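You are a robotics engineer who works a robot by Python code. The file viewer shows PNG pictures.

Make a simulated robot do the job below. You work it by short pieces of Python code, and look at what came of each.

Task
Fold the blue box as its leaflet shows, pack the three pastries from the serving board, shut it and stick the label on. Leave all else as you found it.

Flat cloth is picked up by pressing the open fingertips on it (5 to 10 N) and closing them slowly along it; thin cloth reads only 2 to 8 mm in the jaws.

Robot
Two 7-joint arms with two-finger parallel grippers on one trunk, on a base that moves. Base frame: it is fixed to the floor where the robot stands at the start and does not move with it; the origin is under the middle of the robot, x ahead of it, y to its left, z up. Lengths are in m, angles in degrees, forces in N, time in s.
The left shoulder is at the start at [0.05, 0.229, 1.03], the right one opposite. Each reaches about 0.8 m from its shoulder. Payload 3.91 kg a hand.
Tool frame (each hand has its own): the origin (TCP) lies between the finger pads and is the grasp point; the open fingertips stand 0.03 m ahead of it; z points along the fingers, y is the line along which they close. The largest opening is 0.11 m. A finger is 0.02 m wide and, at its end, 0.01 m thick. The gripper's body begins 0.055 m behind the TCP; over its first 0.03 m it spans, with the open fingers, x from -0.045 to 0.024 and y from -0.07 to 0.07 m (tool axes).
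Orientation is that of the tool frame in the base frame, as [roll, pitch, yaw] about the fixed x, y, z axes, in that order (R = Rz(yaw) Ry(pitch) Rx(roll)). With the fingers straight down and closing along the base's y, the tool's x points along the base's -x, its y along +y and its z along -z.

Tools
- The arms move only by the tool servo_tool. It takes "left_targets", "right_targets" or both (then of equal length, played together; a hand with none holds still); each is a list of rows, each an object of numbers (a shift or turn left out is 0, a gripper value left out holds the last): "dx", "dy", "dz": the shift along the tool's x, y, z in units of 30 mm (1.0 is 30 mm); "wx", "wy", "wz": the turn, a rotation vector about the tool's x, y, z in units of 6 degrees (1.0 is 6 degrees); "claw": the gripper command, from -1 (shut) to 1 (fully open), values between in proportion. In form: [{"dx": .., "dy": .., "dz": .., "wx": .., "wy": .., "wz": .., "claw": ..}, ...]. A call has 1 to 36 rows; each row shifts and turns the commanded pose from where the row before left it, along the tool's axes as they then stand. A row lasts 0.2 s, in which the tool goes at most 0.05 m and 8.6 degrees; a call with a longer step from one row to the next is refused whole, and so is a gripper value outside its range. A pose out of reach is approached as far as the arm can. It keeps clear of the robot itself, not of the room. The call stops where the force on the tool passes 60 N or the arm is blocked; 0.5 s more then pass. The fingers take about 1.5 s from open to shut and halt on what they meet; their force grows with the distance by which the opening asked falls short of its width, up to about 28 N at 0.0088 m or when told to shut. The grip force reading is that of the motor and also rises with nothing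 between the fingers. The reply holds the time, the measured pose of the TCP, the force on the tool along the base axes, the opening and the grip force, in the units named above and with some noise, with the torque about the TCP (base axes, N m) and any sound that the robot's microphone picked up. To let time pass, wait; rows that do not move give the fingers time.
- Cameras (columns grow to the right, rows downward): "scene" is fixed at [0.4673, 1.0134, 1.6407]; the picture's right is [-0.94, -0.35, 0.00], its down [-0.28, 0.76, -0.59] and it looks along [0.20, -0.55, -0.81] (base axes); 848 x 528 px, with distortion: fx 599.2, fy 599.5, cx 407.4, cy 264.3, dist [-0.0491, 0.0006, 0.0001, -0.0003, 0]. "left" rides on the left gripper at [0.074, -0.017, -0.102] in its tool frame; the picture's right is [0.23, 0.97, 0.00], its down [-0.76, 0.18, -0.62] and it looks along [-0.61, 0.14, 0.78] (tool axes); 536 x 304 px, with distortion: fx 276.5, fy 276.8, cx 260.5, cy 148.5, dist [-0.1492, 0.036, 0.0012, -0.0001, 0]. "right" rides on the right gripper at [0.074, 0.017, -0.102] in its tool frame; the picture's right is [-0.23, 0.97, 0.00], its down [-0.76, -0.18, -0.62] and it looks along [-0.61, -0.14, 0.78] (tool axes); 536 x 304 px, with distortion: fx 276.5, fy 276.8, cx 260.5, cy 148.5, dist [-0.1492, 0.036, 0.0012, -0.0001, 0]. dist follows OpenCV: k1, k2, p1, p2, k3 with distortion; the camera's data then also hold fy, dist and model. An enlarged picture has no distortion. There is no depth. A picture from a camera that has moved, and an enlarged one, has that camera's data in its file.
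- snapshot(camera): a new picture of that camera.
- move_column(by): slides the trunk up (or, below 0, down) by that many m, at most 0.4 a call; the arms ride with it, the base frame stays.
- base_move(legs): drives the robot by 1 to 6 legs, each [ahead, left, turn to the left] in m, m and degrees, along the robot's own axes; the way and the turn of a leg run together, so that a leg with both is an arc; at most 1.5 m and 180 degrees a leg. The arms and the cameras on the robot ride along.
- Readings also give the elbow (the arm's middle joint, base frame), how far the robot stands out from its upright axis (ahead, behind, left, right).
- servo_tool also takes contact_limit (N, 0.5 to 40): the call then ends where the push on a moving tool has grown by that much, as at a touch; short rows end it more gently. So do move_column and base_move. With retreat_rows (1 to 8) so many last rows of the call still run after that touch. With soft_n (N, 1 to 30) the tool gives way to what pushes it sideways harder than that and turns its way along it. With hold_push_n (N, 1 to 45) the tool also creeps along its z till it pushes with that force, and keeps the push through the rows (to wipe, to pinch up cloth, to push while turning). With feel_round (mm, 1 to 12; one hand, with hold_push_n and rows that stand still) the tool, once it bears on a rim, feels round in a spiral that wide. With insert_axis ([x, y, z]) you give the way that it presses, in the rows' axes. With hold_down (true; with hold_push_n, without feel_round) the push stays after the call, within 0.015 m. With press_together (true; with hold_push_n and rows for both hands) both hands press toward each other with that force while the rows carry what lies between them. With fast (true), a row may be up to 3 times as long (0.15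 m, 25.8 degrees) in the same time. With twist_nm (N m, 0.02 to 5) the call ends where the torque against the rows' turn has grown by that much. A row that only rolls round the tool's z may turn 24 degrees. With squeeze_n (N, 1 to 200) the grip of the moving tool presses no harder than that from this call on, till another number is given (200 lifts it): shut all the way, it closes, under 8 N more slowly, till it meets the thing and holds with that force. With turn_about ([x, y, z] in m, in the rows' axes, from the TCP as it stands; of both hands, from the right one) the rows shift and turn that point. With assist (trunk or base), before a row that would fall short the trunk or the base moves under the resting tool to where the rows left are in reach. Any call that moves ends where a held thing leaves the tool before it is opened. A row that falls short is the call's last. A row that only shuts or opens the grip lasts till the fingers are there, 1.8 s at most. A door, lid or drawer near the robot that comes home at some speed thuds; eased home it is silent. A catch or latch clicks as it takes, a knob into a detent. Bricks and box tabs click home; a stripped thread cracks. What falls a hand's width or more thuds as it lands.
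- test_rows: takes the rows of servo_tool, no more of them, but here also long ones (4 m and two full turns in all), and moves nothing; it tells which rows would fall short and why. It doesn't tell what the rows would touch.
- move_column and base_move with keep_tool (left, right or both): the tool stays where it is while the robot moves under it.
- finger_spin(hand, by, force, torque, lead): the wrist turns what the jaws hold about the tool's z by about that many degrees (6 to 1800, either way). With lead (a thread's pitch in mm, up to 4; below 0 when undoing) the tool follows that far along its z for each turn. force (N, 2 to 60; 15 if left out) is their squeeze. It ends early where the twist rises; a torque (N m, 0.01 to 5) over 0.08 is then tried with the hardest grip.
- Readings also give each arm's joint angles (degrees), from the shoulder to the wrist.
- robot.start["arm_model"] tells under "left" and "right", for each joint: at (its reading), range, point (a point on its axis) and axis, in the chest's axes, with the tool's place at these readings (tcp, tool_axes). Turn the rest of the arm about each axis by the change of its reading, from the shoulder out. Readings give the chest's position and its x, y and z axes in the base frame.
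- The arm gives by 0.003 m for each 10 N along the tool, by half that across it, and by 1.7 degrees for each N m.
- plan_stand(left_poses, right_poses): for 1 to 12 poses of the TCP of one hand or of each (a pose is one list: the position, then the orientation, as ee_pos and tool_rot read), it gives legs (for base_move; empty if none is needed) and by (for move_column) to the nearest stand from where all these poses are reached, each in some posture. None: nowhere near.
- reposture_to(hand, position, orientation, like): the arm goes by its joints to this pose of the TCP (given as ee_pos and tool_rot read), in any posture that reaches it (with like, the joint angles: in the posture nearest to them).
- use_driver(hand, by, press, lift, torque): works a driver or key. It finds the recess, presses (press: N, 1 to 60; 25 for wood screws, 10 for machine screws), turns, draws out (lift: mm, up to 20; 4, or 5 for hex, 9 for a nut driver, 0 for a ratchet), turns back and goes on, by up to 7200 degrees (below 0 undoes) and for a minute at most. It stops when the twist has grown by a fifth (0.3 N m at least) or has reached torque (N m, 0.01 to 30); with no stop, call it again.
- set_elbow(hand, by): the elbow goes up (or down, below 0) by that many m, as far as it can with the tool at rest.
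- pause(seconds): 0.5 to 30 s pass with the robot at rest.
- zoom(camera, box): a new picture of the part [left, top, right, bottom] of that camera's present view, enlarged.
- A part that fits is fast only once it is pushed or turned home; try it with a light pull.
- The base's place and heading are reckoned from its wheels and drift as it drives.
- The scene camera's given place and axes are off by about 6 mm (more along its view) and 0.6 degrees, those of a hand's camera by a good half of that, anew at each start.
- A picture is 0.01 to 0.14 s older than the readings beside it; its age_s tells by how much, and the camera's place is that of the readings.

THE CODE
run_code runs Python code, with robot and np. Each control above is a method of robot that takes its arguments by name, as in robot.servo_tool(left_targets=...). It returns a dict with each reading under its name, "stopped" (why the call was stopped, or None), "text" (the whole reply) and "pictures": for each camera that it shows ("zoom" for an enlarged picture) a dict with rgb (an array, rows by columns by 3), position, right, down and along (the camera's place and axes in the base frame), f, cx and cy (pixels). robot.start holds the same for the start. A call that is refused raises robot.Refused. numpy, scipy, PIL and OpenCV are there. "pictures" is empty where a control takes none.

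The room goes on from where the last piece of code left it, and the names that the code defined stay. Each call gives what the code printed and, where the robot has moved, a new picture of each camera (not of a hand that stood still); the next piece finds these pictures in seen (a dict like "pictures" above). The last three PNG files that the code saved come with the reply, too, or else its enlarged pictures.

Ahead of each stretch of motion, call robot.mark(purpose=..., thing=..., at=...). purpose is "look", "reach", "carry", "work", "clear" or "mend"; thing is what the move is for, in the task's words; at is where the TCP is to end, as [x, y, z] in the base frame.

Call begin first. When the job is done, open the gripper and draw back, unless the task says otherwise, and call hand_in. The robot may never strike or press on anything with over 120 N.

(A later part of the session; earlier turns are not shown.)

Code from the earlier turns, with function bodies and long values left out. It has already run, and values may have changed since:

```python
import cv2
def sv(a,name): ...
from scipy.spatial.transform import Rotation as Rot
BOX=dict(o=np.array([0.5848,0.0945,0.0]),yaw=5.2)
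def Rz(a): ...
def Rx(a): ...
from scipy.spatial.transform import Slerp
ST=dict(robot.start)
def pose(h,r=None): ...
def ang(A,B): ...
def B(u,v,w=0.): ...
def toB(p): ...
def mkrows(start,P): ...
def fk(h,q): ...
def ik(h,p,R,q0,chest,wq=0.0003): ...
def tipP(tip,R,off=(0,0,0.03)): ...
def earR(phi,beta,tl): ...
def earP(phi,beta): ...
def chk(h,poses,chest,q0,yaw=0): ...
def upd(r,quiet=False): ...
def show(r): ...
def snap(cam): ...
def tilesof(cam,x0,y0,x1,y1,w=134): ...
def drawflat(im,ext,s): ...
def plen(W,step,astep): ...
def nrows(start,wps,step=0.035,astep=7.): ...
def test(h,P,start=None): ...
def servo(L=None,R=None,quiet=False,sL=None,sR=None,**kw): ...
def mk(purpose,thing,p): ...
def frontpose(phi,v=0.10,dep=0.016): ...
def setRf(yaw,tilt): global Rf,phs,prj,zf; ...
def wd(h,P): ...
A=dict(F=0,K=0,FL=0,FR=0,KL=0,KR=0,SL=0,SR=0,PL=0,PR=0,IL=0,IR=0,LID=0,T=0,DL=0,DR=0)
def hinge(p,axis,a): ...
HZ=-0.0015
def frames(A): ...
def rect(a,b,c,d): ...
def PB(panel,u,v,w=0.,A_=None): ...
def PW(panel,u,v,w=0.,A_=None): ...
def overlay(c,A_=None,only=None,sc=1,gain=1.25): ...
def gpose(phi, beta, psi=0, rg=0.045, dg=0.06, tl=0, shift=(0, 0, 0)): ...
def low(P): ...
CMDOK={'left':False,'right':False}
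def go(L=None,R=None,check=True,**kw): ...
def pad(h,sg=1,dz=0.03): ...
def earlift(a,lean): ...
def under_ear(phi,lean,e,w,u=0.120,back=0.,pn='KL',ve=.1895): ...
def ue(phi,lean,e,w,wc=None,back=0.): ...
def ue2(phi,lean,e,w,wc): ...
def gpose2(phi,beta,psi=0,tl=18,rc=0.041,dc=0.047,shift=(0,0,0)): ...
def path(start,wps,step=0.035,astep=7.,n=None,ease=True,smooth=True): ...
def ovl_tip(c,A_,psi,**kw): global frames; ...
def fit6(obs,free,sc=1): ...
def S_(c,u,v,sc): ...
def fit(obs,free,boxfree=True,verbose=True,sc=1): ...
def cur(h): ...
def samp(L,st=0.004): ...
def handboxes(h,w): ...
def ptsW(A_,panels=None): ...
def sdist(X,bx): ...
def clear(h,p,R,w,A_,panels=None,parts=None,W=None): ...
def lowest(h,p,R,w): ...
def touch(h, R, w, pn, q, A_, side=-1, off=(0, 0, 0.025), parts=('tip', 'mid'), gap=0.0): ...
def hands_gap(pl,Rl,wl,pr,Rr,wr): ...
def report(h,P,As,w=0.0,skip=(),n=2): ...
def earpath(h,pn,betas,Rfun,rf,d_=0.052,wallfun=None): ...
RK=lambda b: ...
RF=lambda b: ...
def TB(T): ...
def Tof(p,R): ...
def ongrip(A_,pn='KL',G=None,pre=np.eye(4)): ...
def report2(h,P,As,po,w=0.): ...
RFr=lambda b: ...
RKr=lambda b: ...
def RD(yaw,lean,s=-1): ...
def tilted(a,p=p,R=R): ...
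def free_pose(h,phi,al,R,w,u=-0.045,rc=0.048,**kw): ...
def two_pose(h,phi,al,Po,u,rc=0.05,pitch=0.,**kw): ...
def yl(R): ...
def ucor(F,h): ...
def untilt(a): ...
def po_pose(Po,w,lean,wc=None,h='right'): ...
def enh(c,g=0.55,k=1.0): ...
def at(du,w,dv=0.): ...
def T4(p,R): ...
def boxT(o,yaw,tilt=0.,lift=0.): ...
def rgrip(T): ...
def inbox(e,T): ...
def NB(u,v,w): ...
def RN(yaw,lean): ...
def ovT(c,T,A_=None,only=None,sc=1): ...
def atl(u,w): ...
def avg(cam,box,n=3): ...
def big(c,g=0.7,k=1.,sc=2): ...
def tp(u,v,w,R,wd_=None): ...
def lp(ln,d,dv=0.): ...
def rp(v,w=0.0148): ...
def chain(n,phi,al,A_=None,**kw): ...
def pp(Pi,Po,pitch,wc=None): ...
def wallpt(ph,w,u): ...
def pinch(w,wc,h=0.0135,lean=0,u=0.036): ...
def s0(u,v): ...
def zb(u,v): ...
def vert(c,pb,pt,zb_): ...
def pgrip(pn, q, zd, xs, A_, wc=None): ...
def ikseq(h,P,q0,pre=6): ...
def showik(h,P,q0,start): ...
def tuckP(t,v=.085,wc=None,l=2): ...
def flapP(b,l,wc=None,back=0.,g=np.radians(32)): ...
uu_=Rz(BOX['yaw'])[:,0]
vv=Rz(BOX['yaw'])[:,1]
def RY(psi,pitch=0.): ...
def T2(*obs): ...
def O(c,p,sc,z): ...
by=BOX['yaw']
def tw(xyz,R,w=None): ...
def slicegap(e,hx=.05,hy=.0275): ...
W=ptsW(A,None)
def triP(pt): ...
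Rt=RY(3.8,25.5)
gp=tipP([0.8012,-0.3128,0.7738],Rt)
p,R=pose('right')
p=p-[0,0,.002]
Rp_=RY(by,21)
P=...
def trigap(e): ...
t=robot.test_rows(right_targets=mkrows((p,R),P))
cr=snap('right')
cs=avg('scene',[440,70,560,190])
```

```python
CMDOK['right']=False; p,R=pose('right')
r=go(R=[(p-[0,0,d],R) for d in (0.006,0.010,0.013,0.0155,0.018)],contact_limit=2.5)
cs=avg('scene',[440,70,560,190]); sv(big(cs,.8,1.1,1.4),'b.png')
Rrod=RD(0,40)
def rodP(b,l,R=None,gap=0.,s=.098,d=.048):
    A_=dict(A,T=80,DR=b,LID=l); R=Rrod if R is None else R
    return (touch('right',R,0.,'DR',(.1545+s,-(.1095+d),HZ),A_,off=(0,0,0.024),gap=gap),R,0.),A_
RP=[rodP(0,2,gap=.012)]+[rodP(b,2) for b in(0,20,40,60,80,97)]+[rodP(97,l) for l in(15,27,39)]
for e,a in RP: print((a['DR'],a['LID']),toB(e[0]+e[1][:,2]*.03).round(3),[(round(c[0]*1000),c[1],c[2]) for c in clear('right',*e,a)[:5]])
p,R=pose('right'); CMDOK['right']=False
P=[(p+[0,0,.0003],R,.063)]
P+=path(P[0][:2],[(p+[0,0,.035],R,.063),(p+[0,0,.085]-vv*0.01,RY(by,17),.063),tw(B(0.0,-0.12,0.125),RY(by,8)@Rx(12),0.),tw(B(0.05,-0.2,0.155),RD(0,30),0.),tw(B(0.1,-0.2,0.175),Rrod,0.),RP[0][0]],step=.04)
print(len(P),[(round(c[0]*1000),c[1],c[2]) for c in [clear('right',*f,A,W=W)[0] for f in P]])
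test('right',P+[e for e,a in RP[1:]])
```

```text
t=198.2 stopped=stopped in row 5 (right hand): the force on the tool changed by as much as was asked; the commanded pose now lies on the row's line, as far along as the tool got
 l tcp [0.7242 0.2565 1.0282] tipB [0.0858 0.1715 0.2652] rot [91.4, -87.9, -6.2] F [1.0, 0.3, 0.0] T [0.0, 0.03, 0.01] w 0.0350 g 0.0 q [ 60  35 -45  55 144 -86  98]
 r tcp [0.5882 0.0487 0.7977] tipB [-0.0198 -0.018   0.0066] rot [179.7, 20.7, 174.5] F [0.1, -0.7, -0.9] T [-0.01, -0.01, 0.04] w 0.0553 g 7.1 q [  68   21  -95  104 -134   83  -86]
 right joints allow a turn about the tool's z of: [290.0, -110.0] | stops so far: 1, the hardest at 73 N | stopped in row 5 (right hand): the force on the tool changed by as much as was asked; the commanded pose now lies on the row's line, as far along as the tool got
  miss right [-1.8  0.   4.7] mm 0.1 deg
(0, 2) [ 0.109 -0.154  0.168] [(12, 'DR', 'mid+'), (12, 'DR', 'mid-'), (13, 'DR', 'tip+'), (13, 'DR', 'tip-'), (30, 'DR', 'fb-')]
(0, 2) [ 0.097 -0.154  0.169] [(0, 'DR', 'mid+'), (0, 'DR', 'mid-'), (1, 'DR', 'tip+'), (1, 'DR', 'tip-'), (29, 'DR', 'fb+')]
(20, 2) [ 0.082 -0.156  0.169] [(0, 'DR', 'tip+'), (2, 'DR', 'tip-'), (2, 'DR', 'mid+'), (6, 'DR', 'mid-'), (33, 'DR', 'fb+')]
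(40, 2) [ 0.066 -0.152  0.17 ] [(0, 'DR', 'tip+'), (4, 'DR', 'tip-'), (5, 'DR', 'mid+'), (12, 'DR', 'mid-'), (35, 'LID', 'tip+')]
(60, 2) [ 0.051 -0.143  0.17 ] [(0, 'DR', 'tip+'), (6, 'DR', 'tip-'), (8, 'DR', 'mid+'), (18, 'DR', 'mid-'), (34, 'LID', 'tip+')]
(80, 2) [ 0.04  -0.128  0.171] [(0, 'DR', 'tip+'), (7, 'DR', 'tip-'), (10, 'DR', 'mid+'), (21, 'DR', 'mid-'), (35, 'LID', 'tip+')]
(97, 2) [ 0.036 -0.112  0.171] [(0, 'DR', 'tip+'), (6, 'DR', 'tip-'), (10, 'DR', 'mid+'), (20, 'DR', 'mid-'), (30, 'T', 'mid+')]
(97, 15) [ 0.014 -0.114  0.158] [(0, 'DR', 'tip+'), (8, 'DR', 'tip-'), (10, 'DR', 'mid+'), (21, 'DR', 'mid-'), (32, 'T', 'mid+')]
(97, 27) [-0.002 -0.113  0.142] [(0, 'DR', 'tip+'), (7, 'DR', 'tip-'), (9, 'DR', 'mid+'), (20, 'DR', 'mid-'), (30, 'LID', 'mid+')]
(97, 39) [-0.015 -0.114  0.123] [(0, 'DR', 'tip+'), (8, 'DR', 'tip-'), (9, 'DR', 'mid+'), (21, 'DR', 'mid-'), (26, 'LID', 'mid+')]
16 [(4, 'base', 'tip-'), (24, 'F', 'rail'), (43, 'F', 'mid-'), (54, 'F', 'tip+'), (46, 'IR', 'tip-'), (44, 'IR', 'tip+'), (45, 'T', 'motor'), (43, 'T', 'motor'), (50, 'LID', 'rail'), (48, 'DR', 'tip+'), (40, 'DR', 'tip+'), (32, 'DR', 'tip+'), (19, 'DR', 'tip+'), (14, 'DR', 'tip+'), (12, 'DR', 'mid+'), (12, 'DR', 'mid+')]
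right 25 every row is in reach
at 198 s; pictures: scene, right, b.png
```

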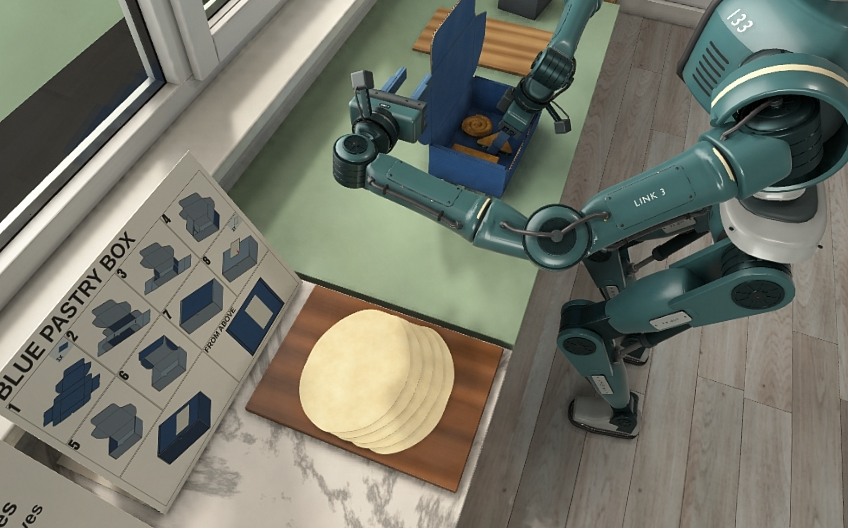

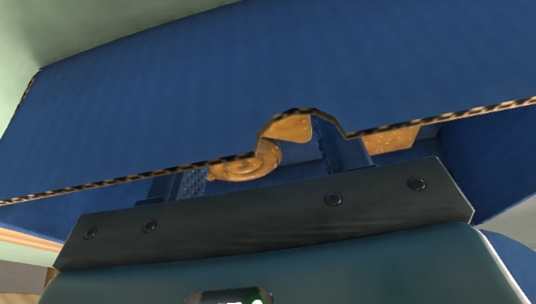

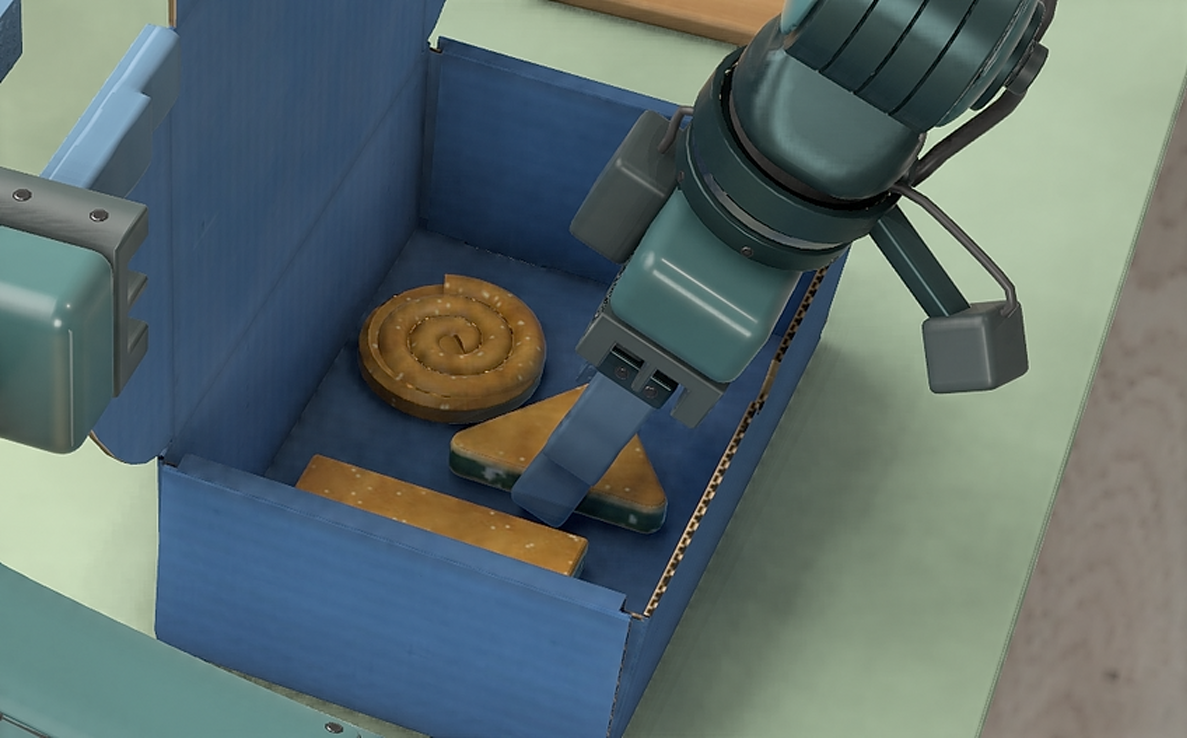

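```python
P_Rout=P
cs=avg('scene',[390,0,560,200]); sv(overlay(cs,sc=1.5),'a.png')
cl=avg('left',[180,0,360,210]); sv(overlay(cl,sc=2,only=['T','LID','DL']),'b.png')
cz=avg('scene',[415,0,505,90]); sv(overlay(cz,sc=1.5),'c.png')
```

```text
at 198 s; pictures: a.png, b.png, c.png
```

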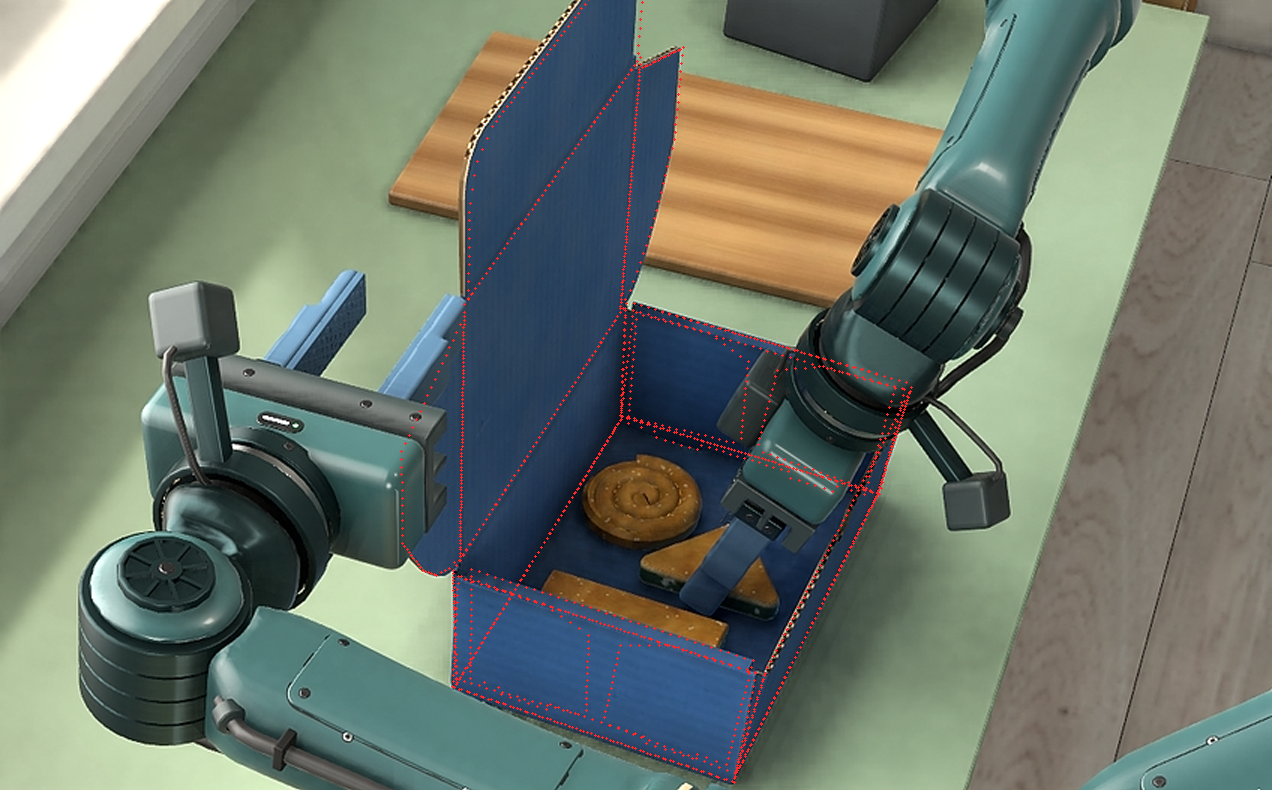

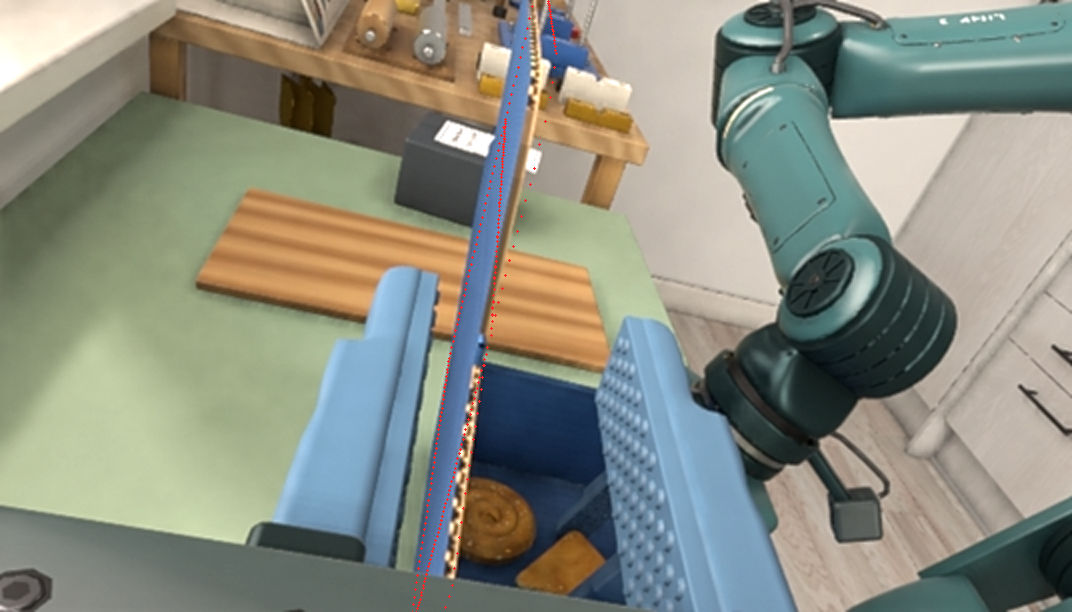

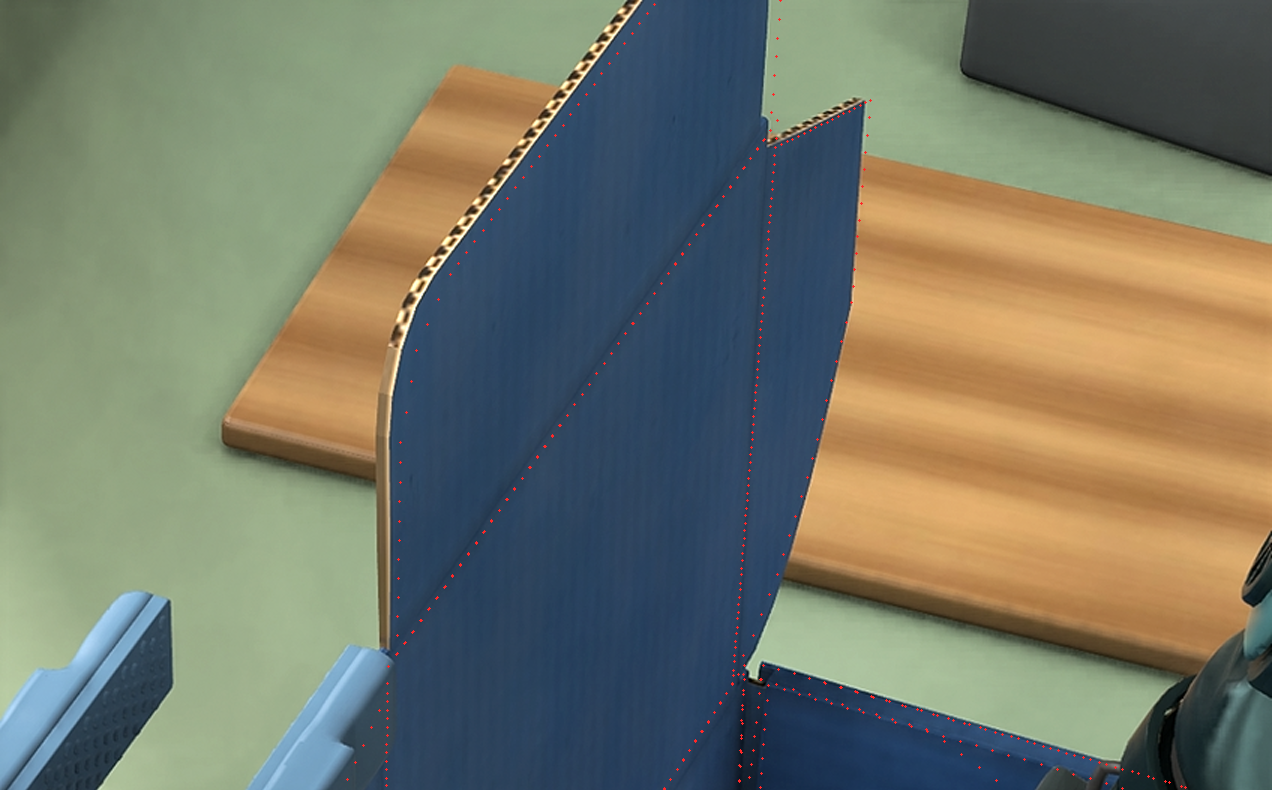

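```python
h,_=T2((cz,(385,653),1.5),(cl,(481,342),2)); print('tuck hinge left end',toB(h),_,PB('LID',.3045,.1095,HZ))
o=[S_(cz,*p,1.5)+(pn,q) for p,pn,q in [((385,653),'LID',(.3045,.1095,HZ)),((764,120),'LID',(.3045,-.1095,HZ)),((860,100),'DR',(.273,-.1775,HZ))]]+[S_(cl,481,342,2)+('LID',(.3045,.1095,HZ))]
fit(o,['LID'],boxfree=False); L0=A['LID']; print(PB('LID',.3045,.1095,HZ)); W=ptsW(A,None)
def tuckP(t,v=.082,wc=None,l=None,d=.05): return pgrip('T',(.3045+d,v),(0,-1),1,dict(A,T=t,LID=L0 if l is None else l),wc)
e0=rodP(0,L0,gap=.012)[0]
p,R=pose('right'); CMDOK['right']=False; CMDOK['left']=False
P=[(p+[0,0,.0003],R,.063)]
P+=path(P[0][:2],[(p+[0,0,.035],R,.063),(p+[0,0,.085]-vv*0.01,RY(by,17),.063),tw(B(0.0,-0.12,0.125),RY(by,8)@Rx(12),0.),tw(B(0.05,-0.2,0.155),RD(0,30),0.),tw(B(0.103,-0.2,0.175),Rrod,0.),e0],step=.04)
print([(round(c[0]*1000),c[1],c[2]) for c in [clear('right',*f,A,W=W)[0] for f in P]])
mk('clear','pastry: the triangle',P[3][0]); r=go(R=P[:1])
PL=[pose('left')+(.035,)]*(len(P)-6)+path(pose('left'),[tuckP(0,.125,.035),tuckP(0,.082,.03)],n=5)
print([(round(c[0]*1000),c[1],c[2]) for c in [clear('left',*f,A,W=W)[0] for f in PL[-5:]]])
mk('reach','flaps of the blue box lid',PL[-1][0]); r=go(L=PL,R=P[1:])
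cs=avg('scene',[390,0,560,200]); sv(overlay(cs,sc=1.5),'a.png')
cl=snap('left'); sv(overlay(cl,sc=2,only=['T','LID','DL']),'b.png')
```

```text
tuck hinge left end [0.0889 0.1048 0.2224] [0.0021, 0.0021] [0.0865 0.1095 0.2258]
box [0.6202 0.0639 0.    ] -5.38 {'LID': 1.0} res mm [-2.1  2.1  0.4 -0.5  0.5 -0.5  0.1 -2.5]
[0.0893 0.1095 0.2257]
[(4, 'base', 'tip-'), (24, 'F', 'rail'), (43, 'F', 'mid-'), (54, 'F', 'tip+'), (46, 'IR', 'tip-'), (44, 'IR', 'tip+'), (47, 'T', 'motor'), (46, 'T', 'motor'), (52, 'LID', 'rail'), (49, 'DR', 'tip+'), (42, 'DR', 'tip+'), (33, 'DR', 'tip+'), (19, 'DR', 'tip+'), (14, 'DR', 'tip+'), (13, 'DR', 'mid+'), (12, 'DR', 'mid+')]
t=198.7 stopped=None
 l tcp [0.7242 0.2565 1.0282] tipB [0.0859 0.1715 0.2652] rot [91.7, -87.8, -6.3] F [-0.8, -0.2, -0.6] T [-0.01, 0.03, 0.03] w 0.0350 g 0.0 q [ 60  35 -45  55 144 -86  98]
 r tcp [0.5883 0.0487 0.7977] tipB [-0.0197 -0.018   0.0067] rot [179.7, 20.8, 174.5] F [1.0, 0.8, 0.4] T [-0.02, 0.01, 0.05] w 0.0635 g 0.1 q [  68   21  -95  104 -134   83  -86]
 right joints allow a turn about the tool's z of: [290.0, -110.0] | stops so far: 1, the hardest at 73 N
  miss right [ 0.1  0.  -0.3] mm 0.1 deg
[(55, 'T', 'tip-'), (35, 'T', 'tip-'), (16, 'T', 'tip+'), (13, 'T', 'tip+'), (14, 'T', 'mid+')]
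t=202.2 stopped=None
 l tcp [0.7219 0.169  1.0384] tipB [0.0915 0.0842 0.2755] rot [87.2, -87.4, -2.4] F [-0.4, -0.3, 0.6] T [0.01, 0.0, 0.0] w 0.0303 g 0.1 q [ 58  28 -43  62 138 -76 104]
 r tcp [ 0.7178 -0.1192  0.9525] tipB [ 0.1141 -0.154   0.1665] rot [140.2, -0.3, 174.9] F [0.2, -0.4, -0.4] T [-0.01, 0.01, 0.02] w 0.0224 g 0.1 q [  72   44  -65   74  -71   77 -151]
 left joints allow a turn about the tool's z of: [280.0, -80.0] | right joints allow a turn about the tool's z of: [330.0, -20.0] | stops so far: 1, the hardest at 73 N
  miss left [-0.   2.4 -0.2] mm 0.3 deg
  miss right [ 2.8 -0.5 -1.4] mm 0.5 deg
at 203 s; pictures: scene, right, left, a.png, b.png
```

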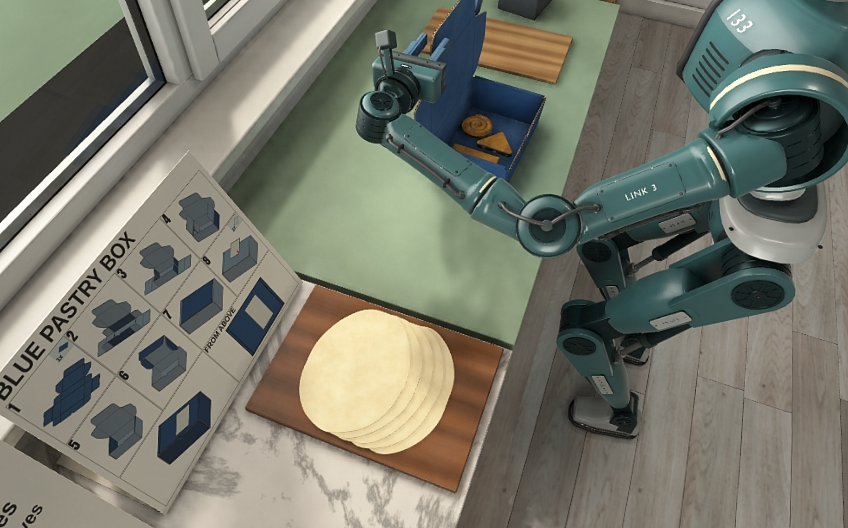

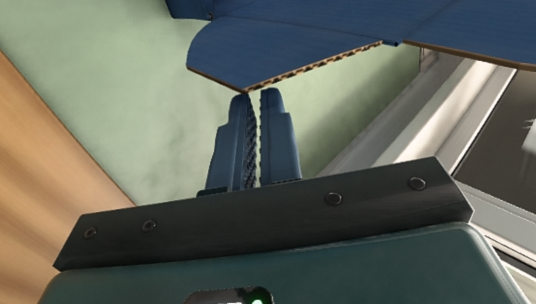

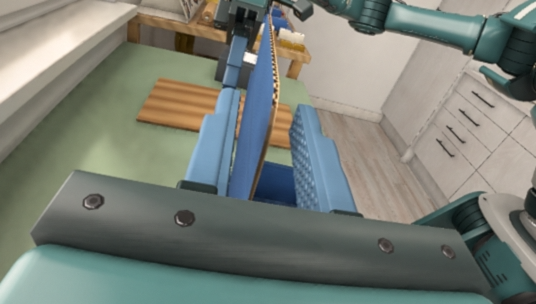

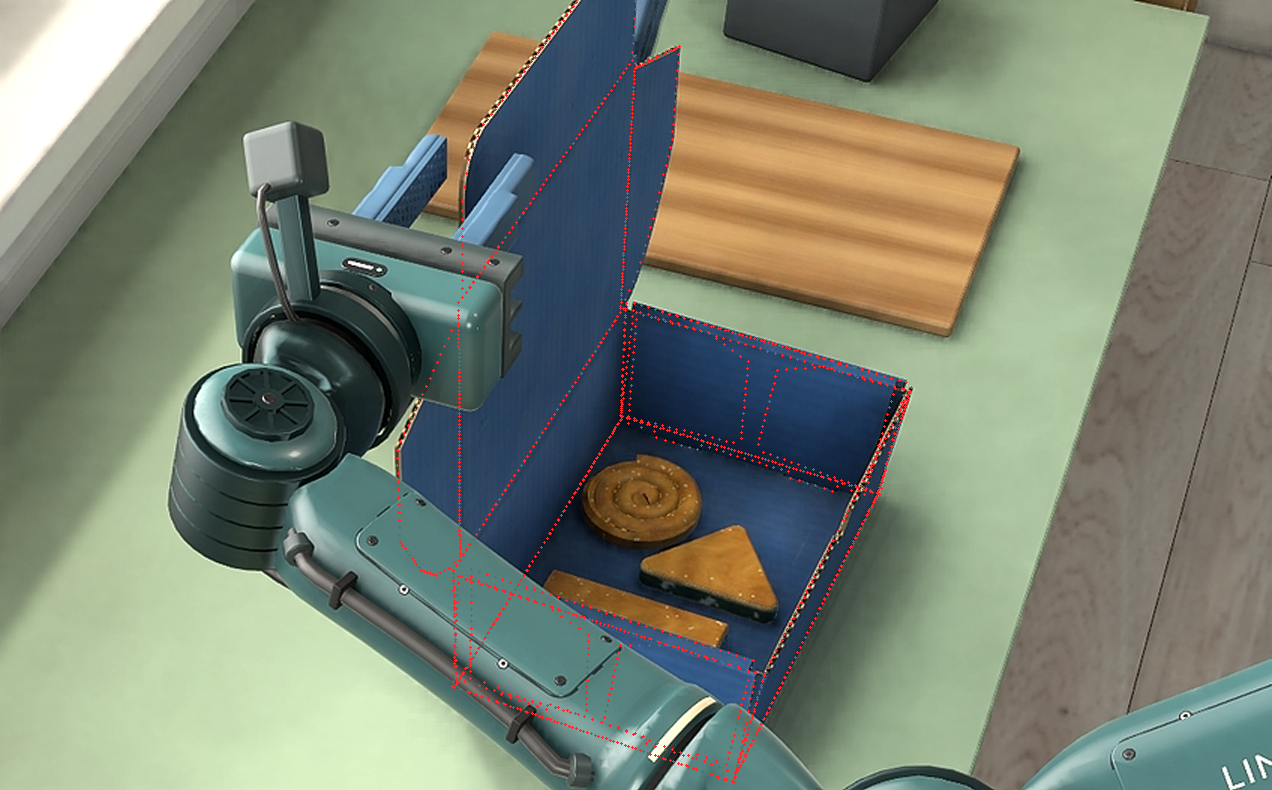

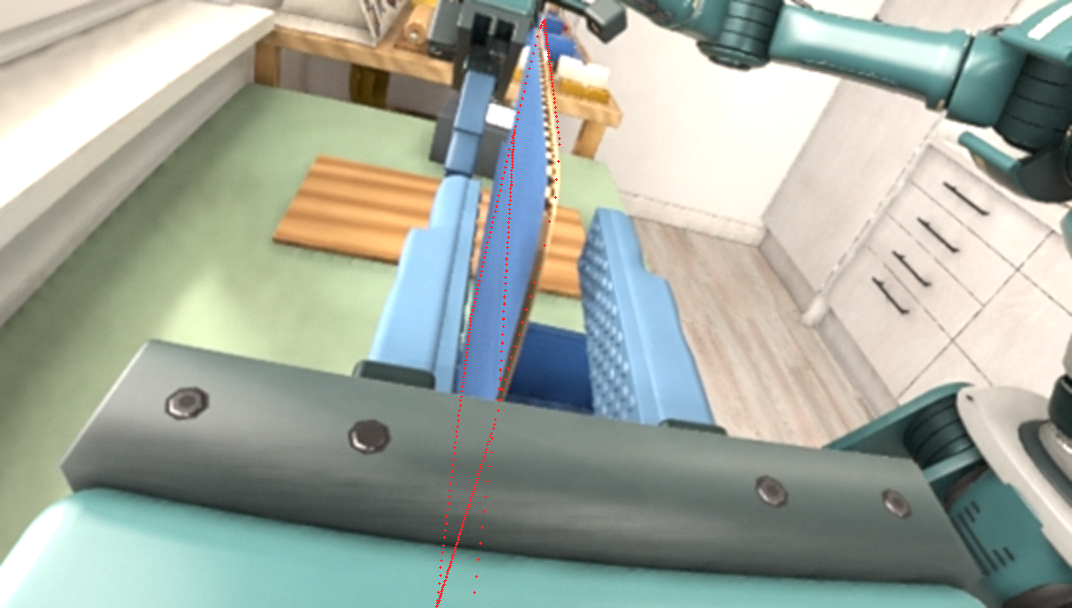

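```python
zr=avg('right',[150,0,450,120]); sv(overlay(zr,sc=2,gain=1.8),'a.png')
def rollT(ts,bias=.002,wc=0.):
    out=[]
    for t in ts:
        e=tuckP(t,.084,wc); out.append((e[0]-[0,0,bias*min(1,t/60)],e[1],wc))
    return out
ts=[4,11,19,27,35,43,51,59,67,75,83,91,99,107,115,123,131,139,146,152,155]
for t in(0,60,120,155):
    e=tuckP(t,.084); print(t,[(round(c[0]*1000),c[1],c[2]) for c in clear('left',e[0],e[1],.003,dict(A,T=t)) if c[1]!='T'][:3])
test('left',rollT(ts),tuckP(0,.084)[:2]); print(ST['right_width'])
```

```text
0 [(35, 'DL', 'motor'), (38, 'LID', 'mid+'), (38, 'LID', 'mid-')]
60 [(22, 'DL', 'motor'), (38, 'DL', 'rail'), (38, 'LID', 'mid+')]
120 [(-7, 'DL', 'rail'), (14, 'DL', 'motor'), (20, 'DL', 'fb+')]
155 [(-10, 'DL', 'rail'), (-3, 'DL', 'fb+'), (1, 'DL', 'mid+')]
left 21 every row is in reach
0.0224
at 203 s; pictures: scene, a.png
```

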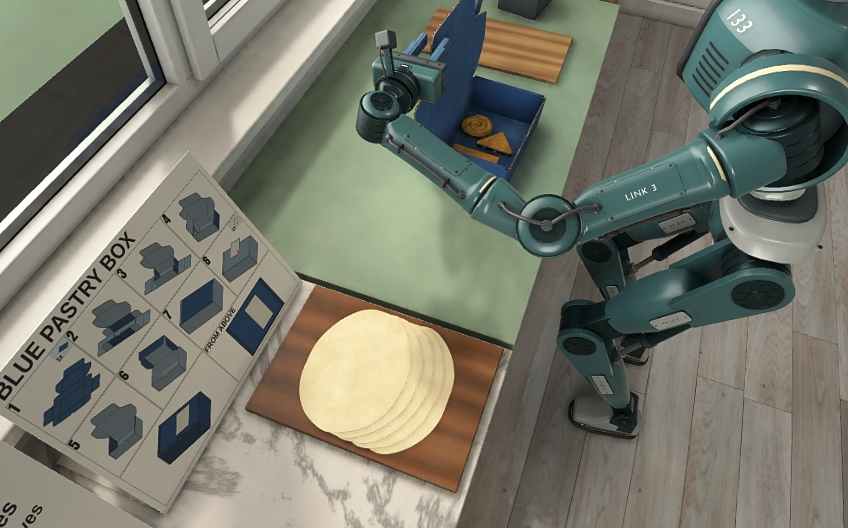

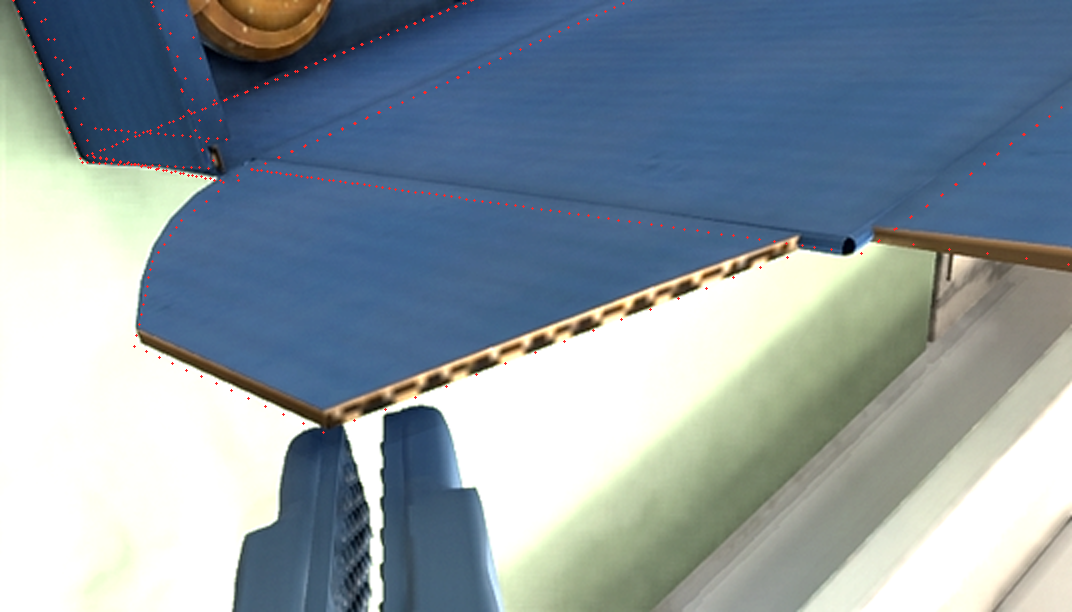

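```python
for t in(0,90,110,130,142,148):
    e=tuckP(t,.0945,d=.044); print(t,[(round(c[0]*1000,1),c[1],c[2]) for c in clear('left',e[0],e[1],.003,dict(A,T=t)) if c[1]!='T'][:3])
h,_=T2((cz,(764,120),1.5),(zr,(849,246),2)); print(toB(h),_)
```

```text
0 [(np.float64(32.8), 'LID', 'tip+'), (np.float64(32.8), 'LID', 'tip-'), (np.float64(33.2), 'LID', 'mid+')]
90 [(np.float64(18.6), 'DL', 'rail'), (np.float64(25.1), 'DL', 'motor'), (np.float64(30.2), 'DL', 'fb+')]
110 [(np.float64(0.3), 'DL', 'rail'), (np.float64(20.7), 'DL', 'fb+'), (np.float64(24.4), 'DL', 'motor')]
130 [(np.float64(0.3), 'DL', 'rail'), (np.float64(8.9), 'DL', 'fb+'), (np.float64(14.3), 'DL', 'mid+')]
142 [(np.float64(0.3), 'DL', 'rail'), (np.float64(1.0), 'DL', 'fb+'), (np.float64(6.9), 'DL', 'mid+')]
148 [(np.float64(-2.1), 'DL', 'fb+'), (np.float64(0.3), 'DL', 'rail'), (np.float64(3.3), 'DL', 'mid+')]
[ 0.089  -0.1098  0.2245] [0.0008, 0.0008]
at 203 s; pictures: none, as the robot has not moved
```

```python
def tk(t,wc=0.,v=.095):
    e=tuckP(t,v,wc,d=.044); return (e[0]-[0,0,0.0012+0.0015*min(1,t/50)],e[1],wc)
CMDOK['left']=False
P=[tk(0,.02,.091),tk(0,.008),tk(0,0.),tk(0,0.)]
mk('reach','tuck flap of the blue box',P[-1][0]); r=go(L=P,squeeze_n=22)
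assert 0.001<ST['left_width']<0.005
ts=[3,9,17,25,33,41,49,57,65,73,81,89,97,105,113,121,129,136,142,146,148,148]
P=[tk(t) for t in ts]
mk('work','tuck flap of the blue box',P[-1][0]); r=go(L=P)
cs=avg('scene',[390,0,560,200]); sv(overlay(cs,dict(A,T=148),sc=1.5),'a.png')
cr=snap('right'); sv(overlay(cr,dict(A,T=148),sc=2,gain=1.6),'b.png')
```

```text
t=204.7 stopped=None
 l tcp [0.7222 0.1783 1.0311] tipB [0.0907 0.0934 0.2681] rot [91.8, -87.2, -7.5] F [-0.3, 0.4, -0.1] T [-0.02, 0.02, -0.05] w 0.0018 g 27.9 q [ 58  28 -42  61 138 -78 103]
 r tcp [ 0.7165 -0.1198  0.9533] tipB [ 0.113  -0.1547  0.1673] rot [140.2, -0.3, 174.6] F [0.0, 0.6, -1.0] T [0.02, -0.01, 0.03] w 0.0000 g 10.8 q [  72   44  -65   74  -72   77 -150]
 left joints allow a turn about the tool's z of: [280.0, -80.0] | stops so far: 1, the hardest at 73 N
  miss left [-0.6 -1.3 -0.3] mm 0.3 deg
t=209.3 stopped=None
 l tcp [0.695  0.1802 0.9514] tipB [0.0635 0.0928 0.1883] rot [-90.5, 55.3, 174.1] F [-0.4, 0.4, 3.5] T [0.11, 0.09, 0.02] w 0.0018 g 27.4 q [ 41  19 -20  63 117 -87 -46]
 r tcp [ 0.7163 -0.1198  0.9535] tipB [ 0.1128 -0.1547  0.1675] rot [140.2, -0.3, 174.6] F [-0.3, 0.6, -0.4] T [0.0, 0.03, 0.0] w 0.0000 g 11.4 q [  72   44  -65   74  -72   77 -150]
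 left joints allow a turn about the tool's z of: [130.0, -230.0] | stops so far: 1, the hardest at 73 N
  miss left [-0.8 -2.   1.6] mm 0.3 deg
at 209 s; pictures: scene, right, left, a.png, b.png
```

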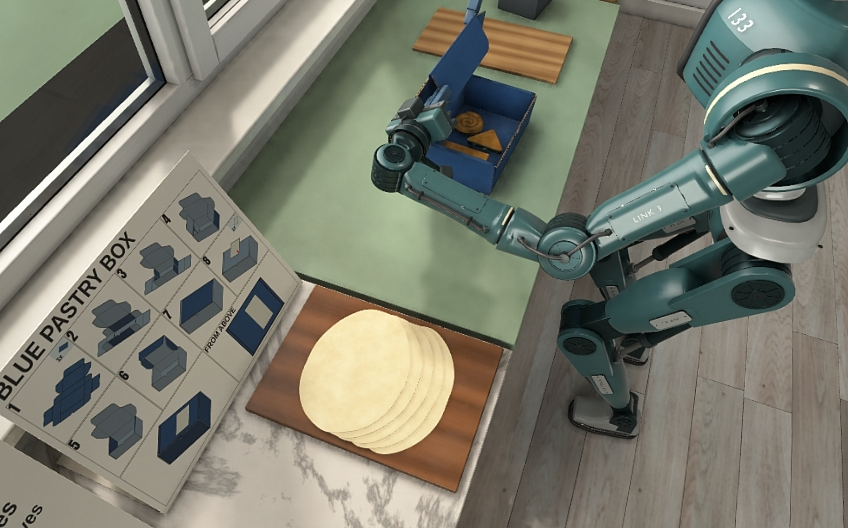

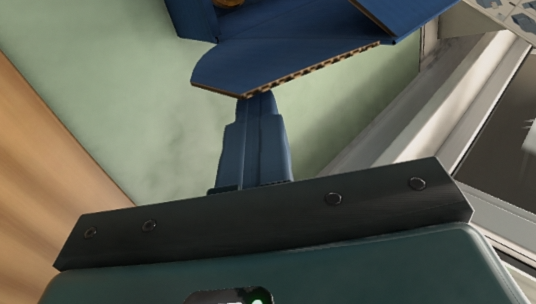

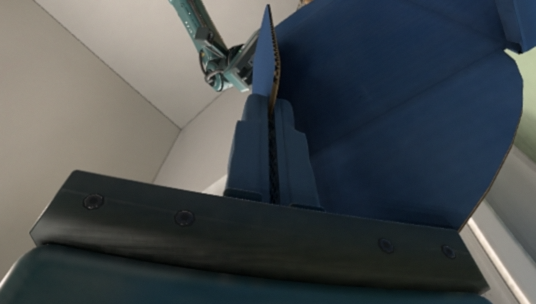

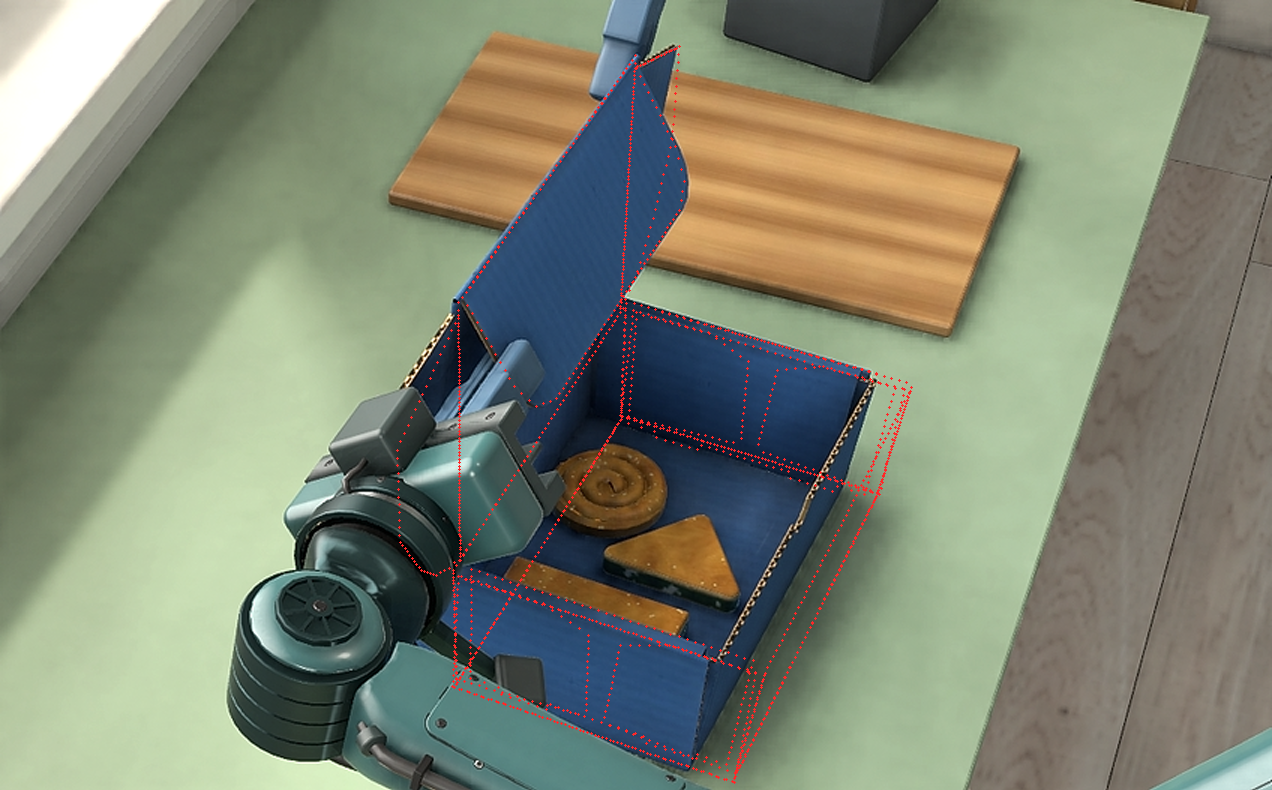

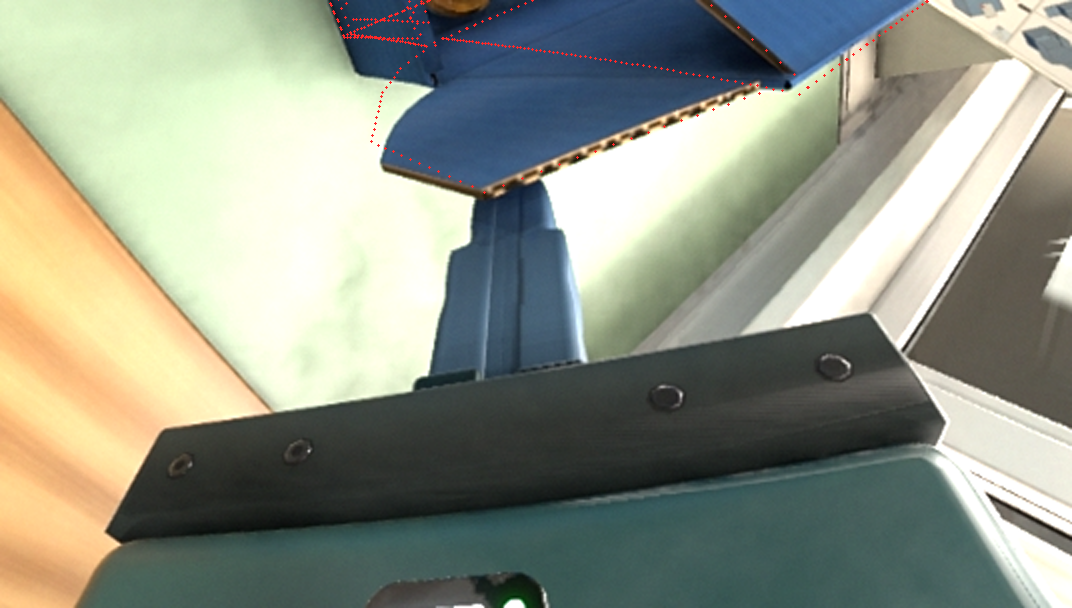

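```python
BOX_prev={'o':BOX['o'].copy(),'yaw':BOX['yaw']}
p,R=pose('left'); HINGE=PW('LID',.3045,.1095,HZ)-[0,0,.0012]; AXV=Rz(BOX['yaw'])[:,1]
A.update(T=140,LID=9); BOX['o']=BOX['o']+uu_*0.02
o=[S_(cs,*p_,1.5)+(pn,q) for p_,pn,q in [((693,767),'base',(-.078,.1215,-.002)),((708,649),'SL',(-.078,.1975,-.002)),((868,372),'SR',(-.078,-.1975,-.002)),((873,378),'F',(-.154,-.118,HZ)),((722,659),'F',(-.154,.118,HZ)),((456,300),'LID',(.3045,.1095,HZ))]]
o+=[S_(cr,*p_,2)+(pn,q) for p_,pn,q in [((356,74),'base',(.078,-.1215,-.002)),((434,78),'K',(.1545,-.118,HZ)),((788,85),'LID',(.3045,-.1095,HZ)),((487,195),'DR',(.273,-.1775,HZ)),((382,166),'DR',(.22,-.1775,HZ))]]
fit(o,['K','LID','F','DR']); print(A['K']+A['LID'], 'T approx',148-(A['K']+A['LID']-86.3-L0))
sv(overlay(cr,sc=2,gain=1.6),'b.png')
```

```text
box [0.6417 0.062  0.    ] -5.93 {'K': 91.4, 'LID': 1.7, 'F': 86.2, 'DR': -0.7} res mm [-1.5  1.9  0.9  5.7  0.6 -0.   0.9 -0.2 -1.   0.3  0.8  0.6  0.1  1.5  0.7 -0.   2.6  0.6 -0.5  1.1 -0.8 -0.3]
93.06916552871571 T approx 142.18117168748947
at 209 s; pictures: b.png
```

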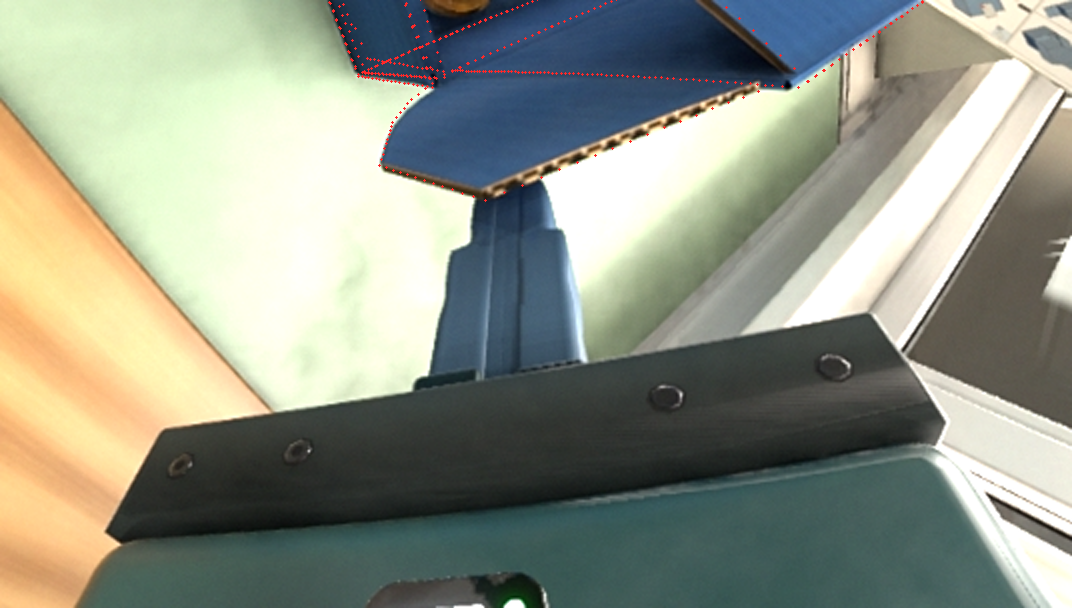

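```python
c0=cur('left')
def rot_h(e,a,dz=0.,wc=0.):
    Q=Rot.from_rotvec(-AXV*np.radians(a)).as_matrix(); return (HINGE+Q@(e[0]-HINGE)+[0,0,dz],Q@e[1],wc)
cb_=(c0[0]+[0,0,.0015],c0[1])
P=[rot_h(cb_,a,-.0015) for a in(3,6,6)]+[rot_h(cb_,a,dz) for a,dz in((1,-.0015),(-7,-.0015),(-15,-.001),(-23,-.001),(-31,-.001),(-39,-.0005),(-47,-.0005),(-55,0),(-62,0),(-68,0))]
e=P[-1]; vv=Rz(BOX['yaw'])[:,1]; uu_=Rz(BOX['yaw'])[:,0]
P+=[(e[0],e[1],.016)]
A_rest=dict(A,K=88,LID=1.5,T=76,DR=0)
def flapP(b,l,wc=None,back=0.,g=np.radians(32),A_=None): return pgrip('DL',(.2545+back*np.cos(g),.1615+back*np.sin(g)),(-np.cos(g),-np.sin(g)),-1,dict(A_ or A,DL=b,LID=l),wc)
f0=flapP(0,1.5,.04,back=.045,A_=A_rest); sl=Slerp([0,1],Rot.from_matrix([e[1],f0[1]])); print(ang(e[1],f0[1]))
tipe=e[0]+e[1][:,2]*.03
P+=path(e[:2],[(e[0]+vv*.028,e[1],.02),tw(tipe+vv*.075+uu_*.02+[0,0,.004],sl(.4).as_matrix(),.04),tw(f0[0]+f0[1][:,2]*.03+vv*.008-uu_*.008+[0,0,.004],sl(.8).as_matrix(),.04),f0],step=.035,astep=8)
print(len(P),[(round(c[0]*1000),c[1],c[2]) for c in [clear('left',*f,A_rest)[0] for f in P[15:]]])
mk('work','tuck flap of the blue box',P[13][0]); r=go(L=P[:14])
mk('reach','left dust flap of the blue box',P[-1][0]); r=go(L=P[14:],squeeze_n=200)
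A.update(A_rest)
cs=avg('scene',[390,0,560,200]); sv(overlay(cs,sc=1.5),'a.png')
cr=snap('right'); sv(overlay(cr,sc=2,gain=1.6),'b.png'); cl=snap('left'); sv(overlay(cl,sc=2),'c.png')
```

```text
113.67662779030536
31 [(28, 'T', 'tip-'), (37, 'T', 'tip-'), (35, 'DL', 'mid+'), (30, 'DL', 'mid+'), (27, 'DL', 'tip+'), (24, 'DL', 'tip+'), (21, 'DL', 'tip+'), (19, 'DL', 'tip+'), (18, 'DL', 'tip+'), (20, 'DL', 'tip+'), (23, 'DL', 'tip+'), (25, 'DL', 'tip+'), (27, 'DL', 'tip+'), (27, 'DL', 'tip+'), (27, 'DL', 'tip+'), (27, 'DL', 'tip+')]
t=212.4 stopped=None
 l tcp [0.6774 0.1815 0.9961] tipB [0.0234 0.0925 0.2329] rot [-90.3, -13.1, 174.6] F [0.1, 0.3, 1.0] T [-0.01, -0.01, -0.01] w 0.0160 g 0.7 q [ 43  28 -29  74 127 -79  28]
 r tcp [ 0.7164 -0.1198  0.9534] tipB [ 0.0928 -0.1539  0.1674] rot [140.2, -0.3, 174.6] F [-0.4, -0.6, -0.2] T [0.01, -0.02, -0.01] w 0.0000 g 11.0 q [  72   44  -65   74  -72   77 -150]
 left joints allow a turn about the tool's z of: [200.0, -160.0] | stops so far: 1, the hardest at 73 N
  miss left [-0.6 -2.3 -1.1] mm 0.5 deg
t=216.2 stopped=None
 l tcp [0.7434 0.2536 1.0037] tipB [0.0812 0.1851 0.2153] rot [-179.7, 32.2, 83.9] F [-0.1, -0.4, 0.0] T [-0.01, 0.0, 0.03] w 0.0400 g 0.2 q [  74   26  -46   58   88 -101  -67]
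 r tcp [ 0.7165 -0.1197  0.9533] tipB [ 0.0929 -0.1538  0.1673] rot [140.2, -0.3, 174.6] F [0.4, -0.6, -0.5] T [0.0, 0.01, 0.03] w 0.0000 g 11.1 q [  71   44  -65   74  -72   77 -150]
 left joints allow a turn about the tool's z of: [100.0, -240.0] | stops so far: 1, the hardest at 73 N
  miss left [ 0.2 -0.1  1.3] mm 0.5 deg
at 216 s; pictures: scene, left, a.png, b.png, c.png
```

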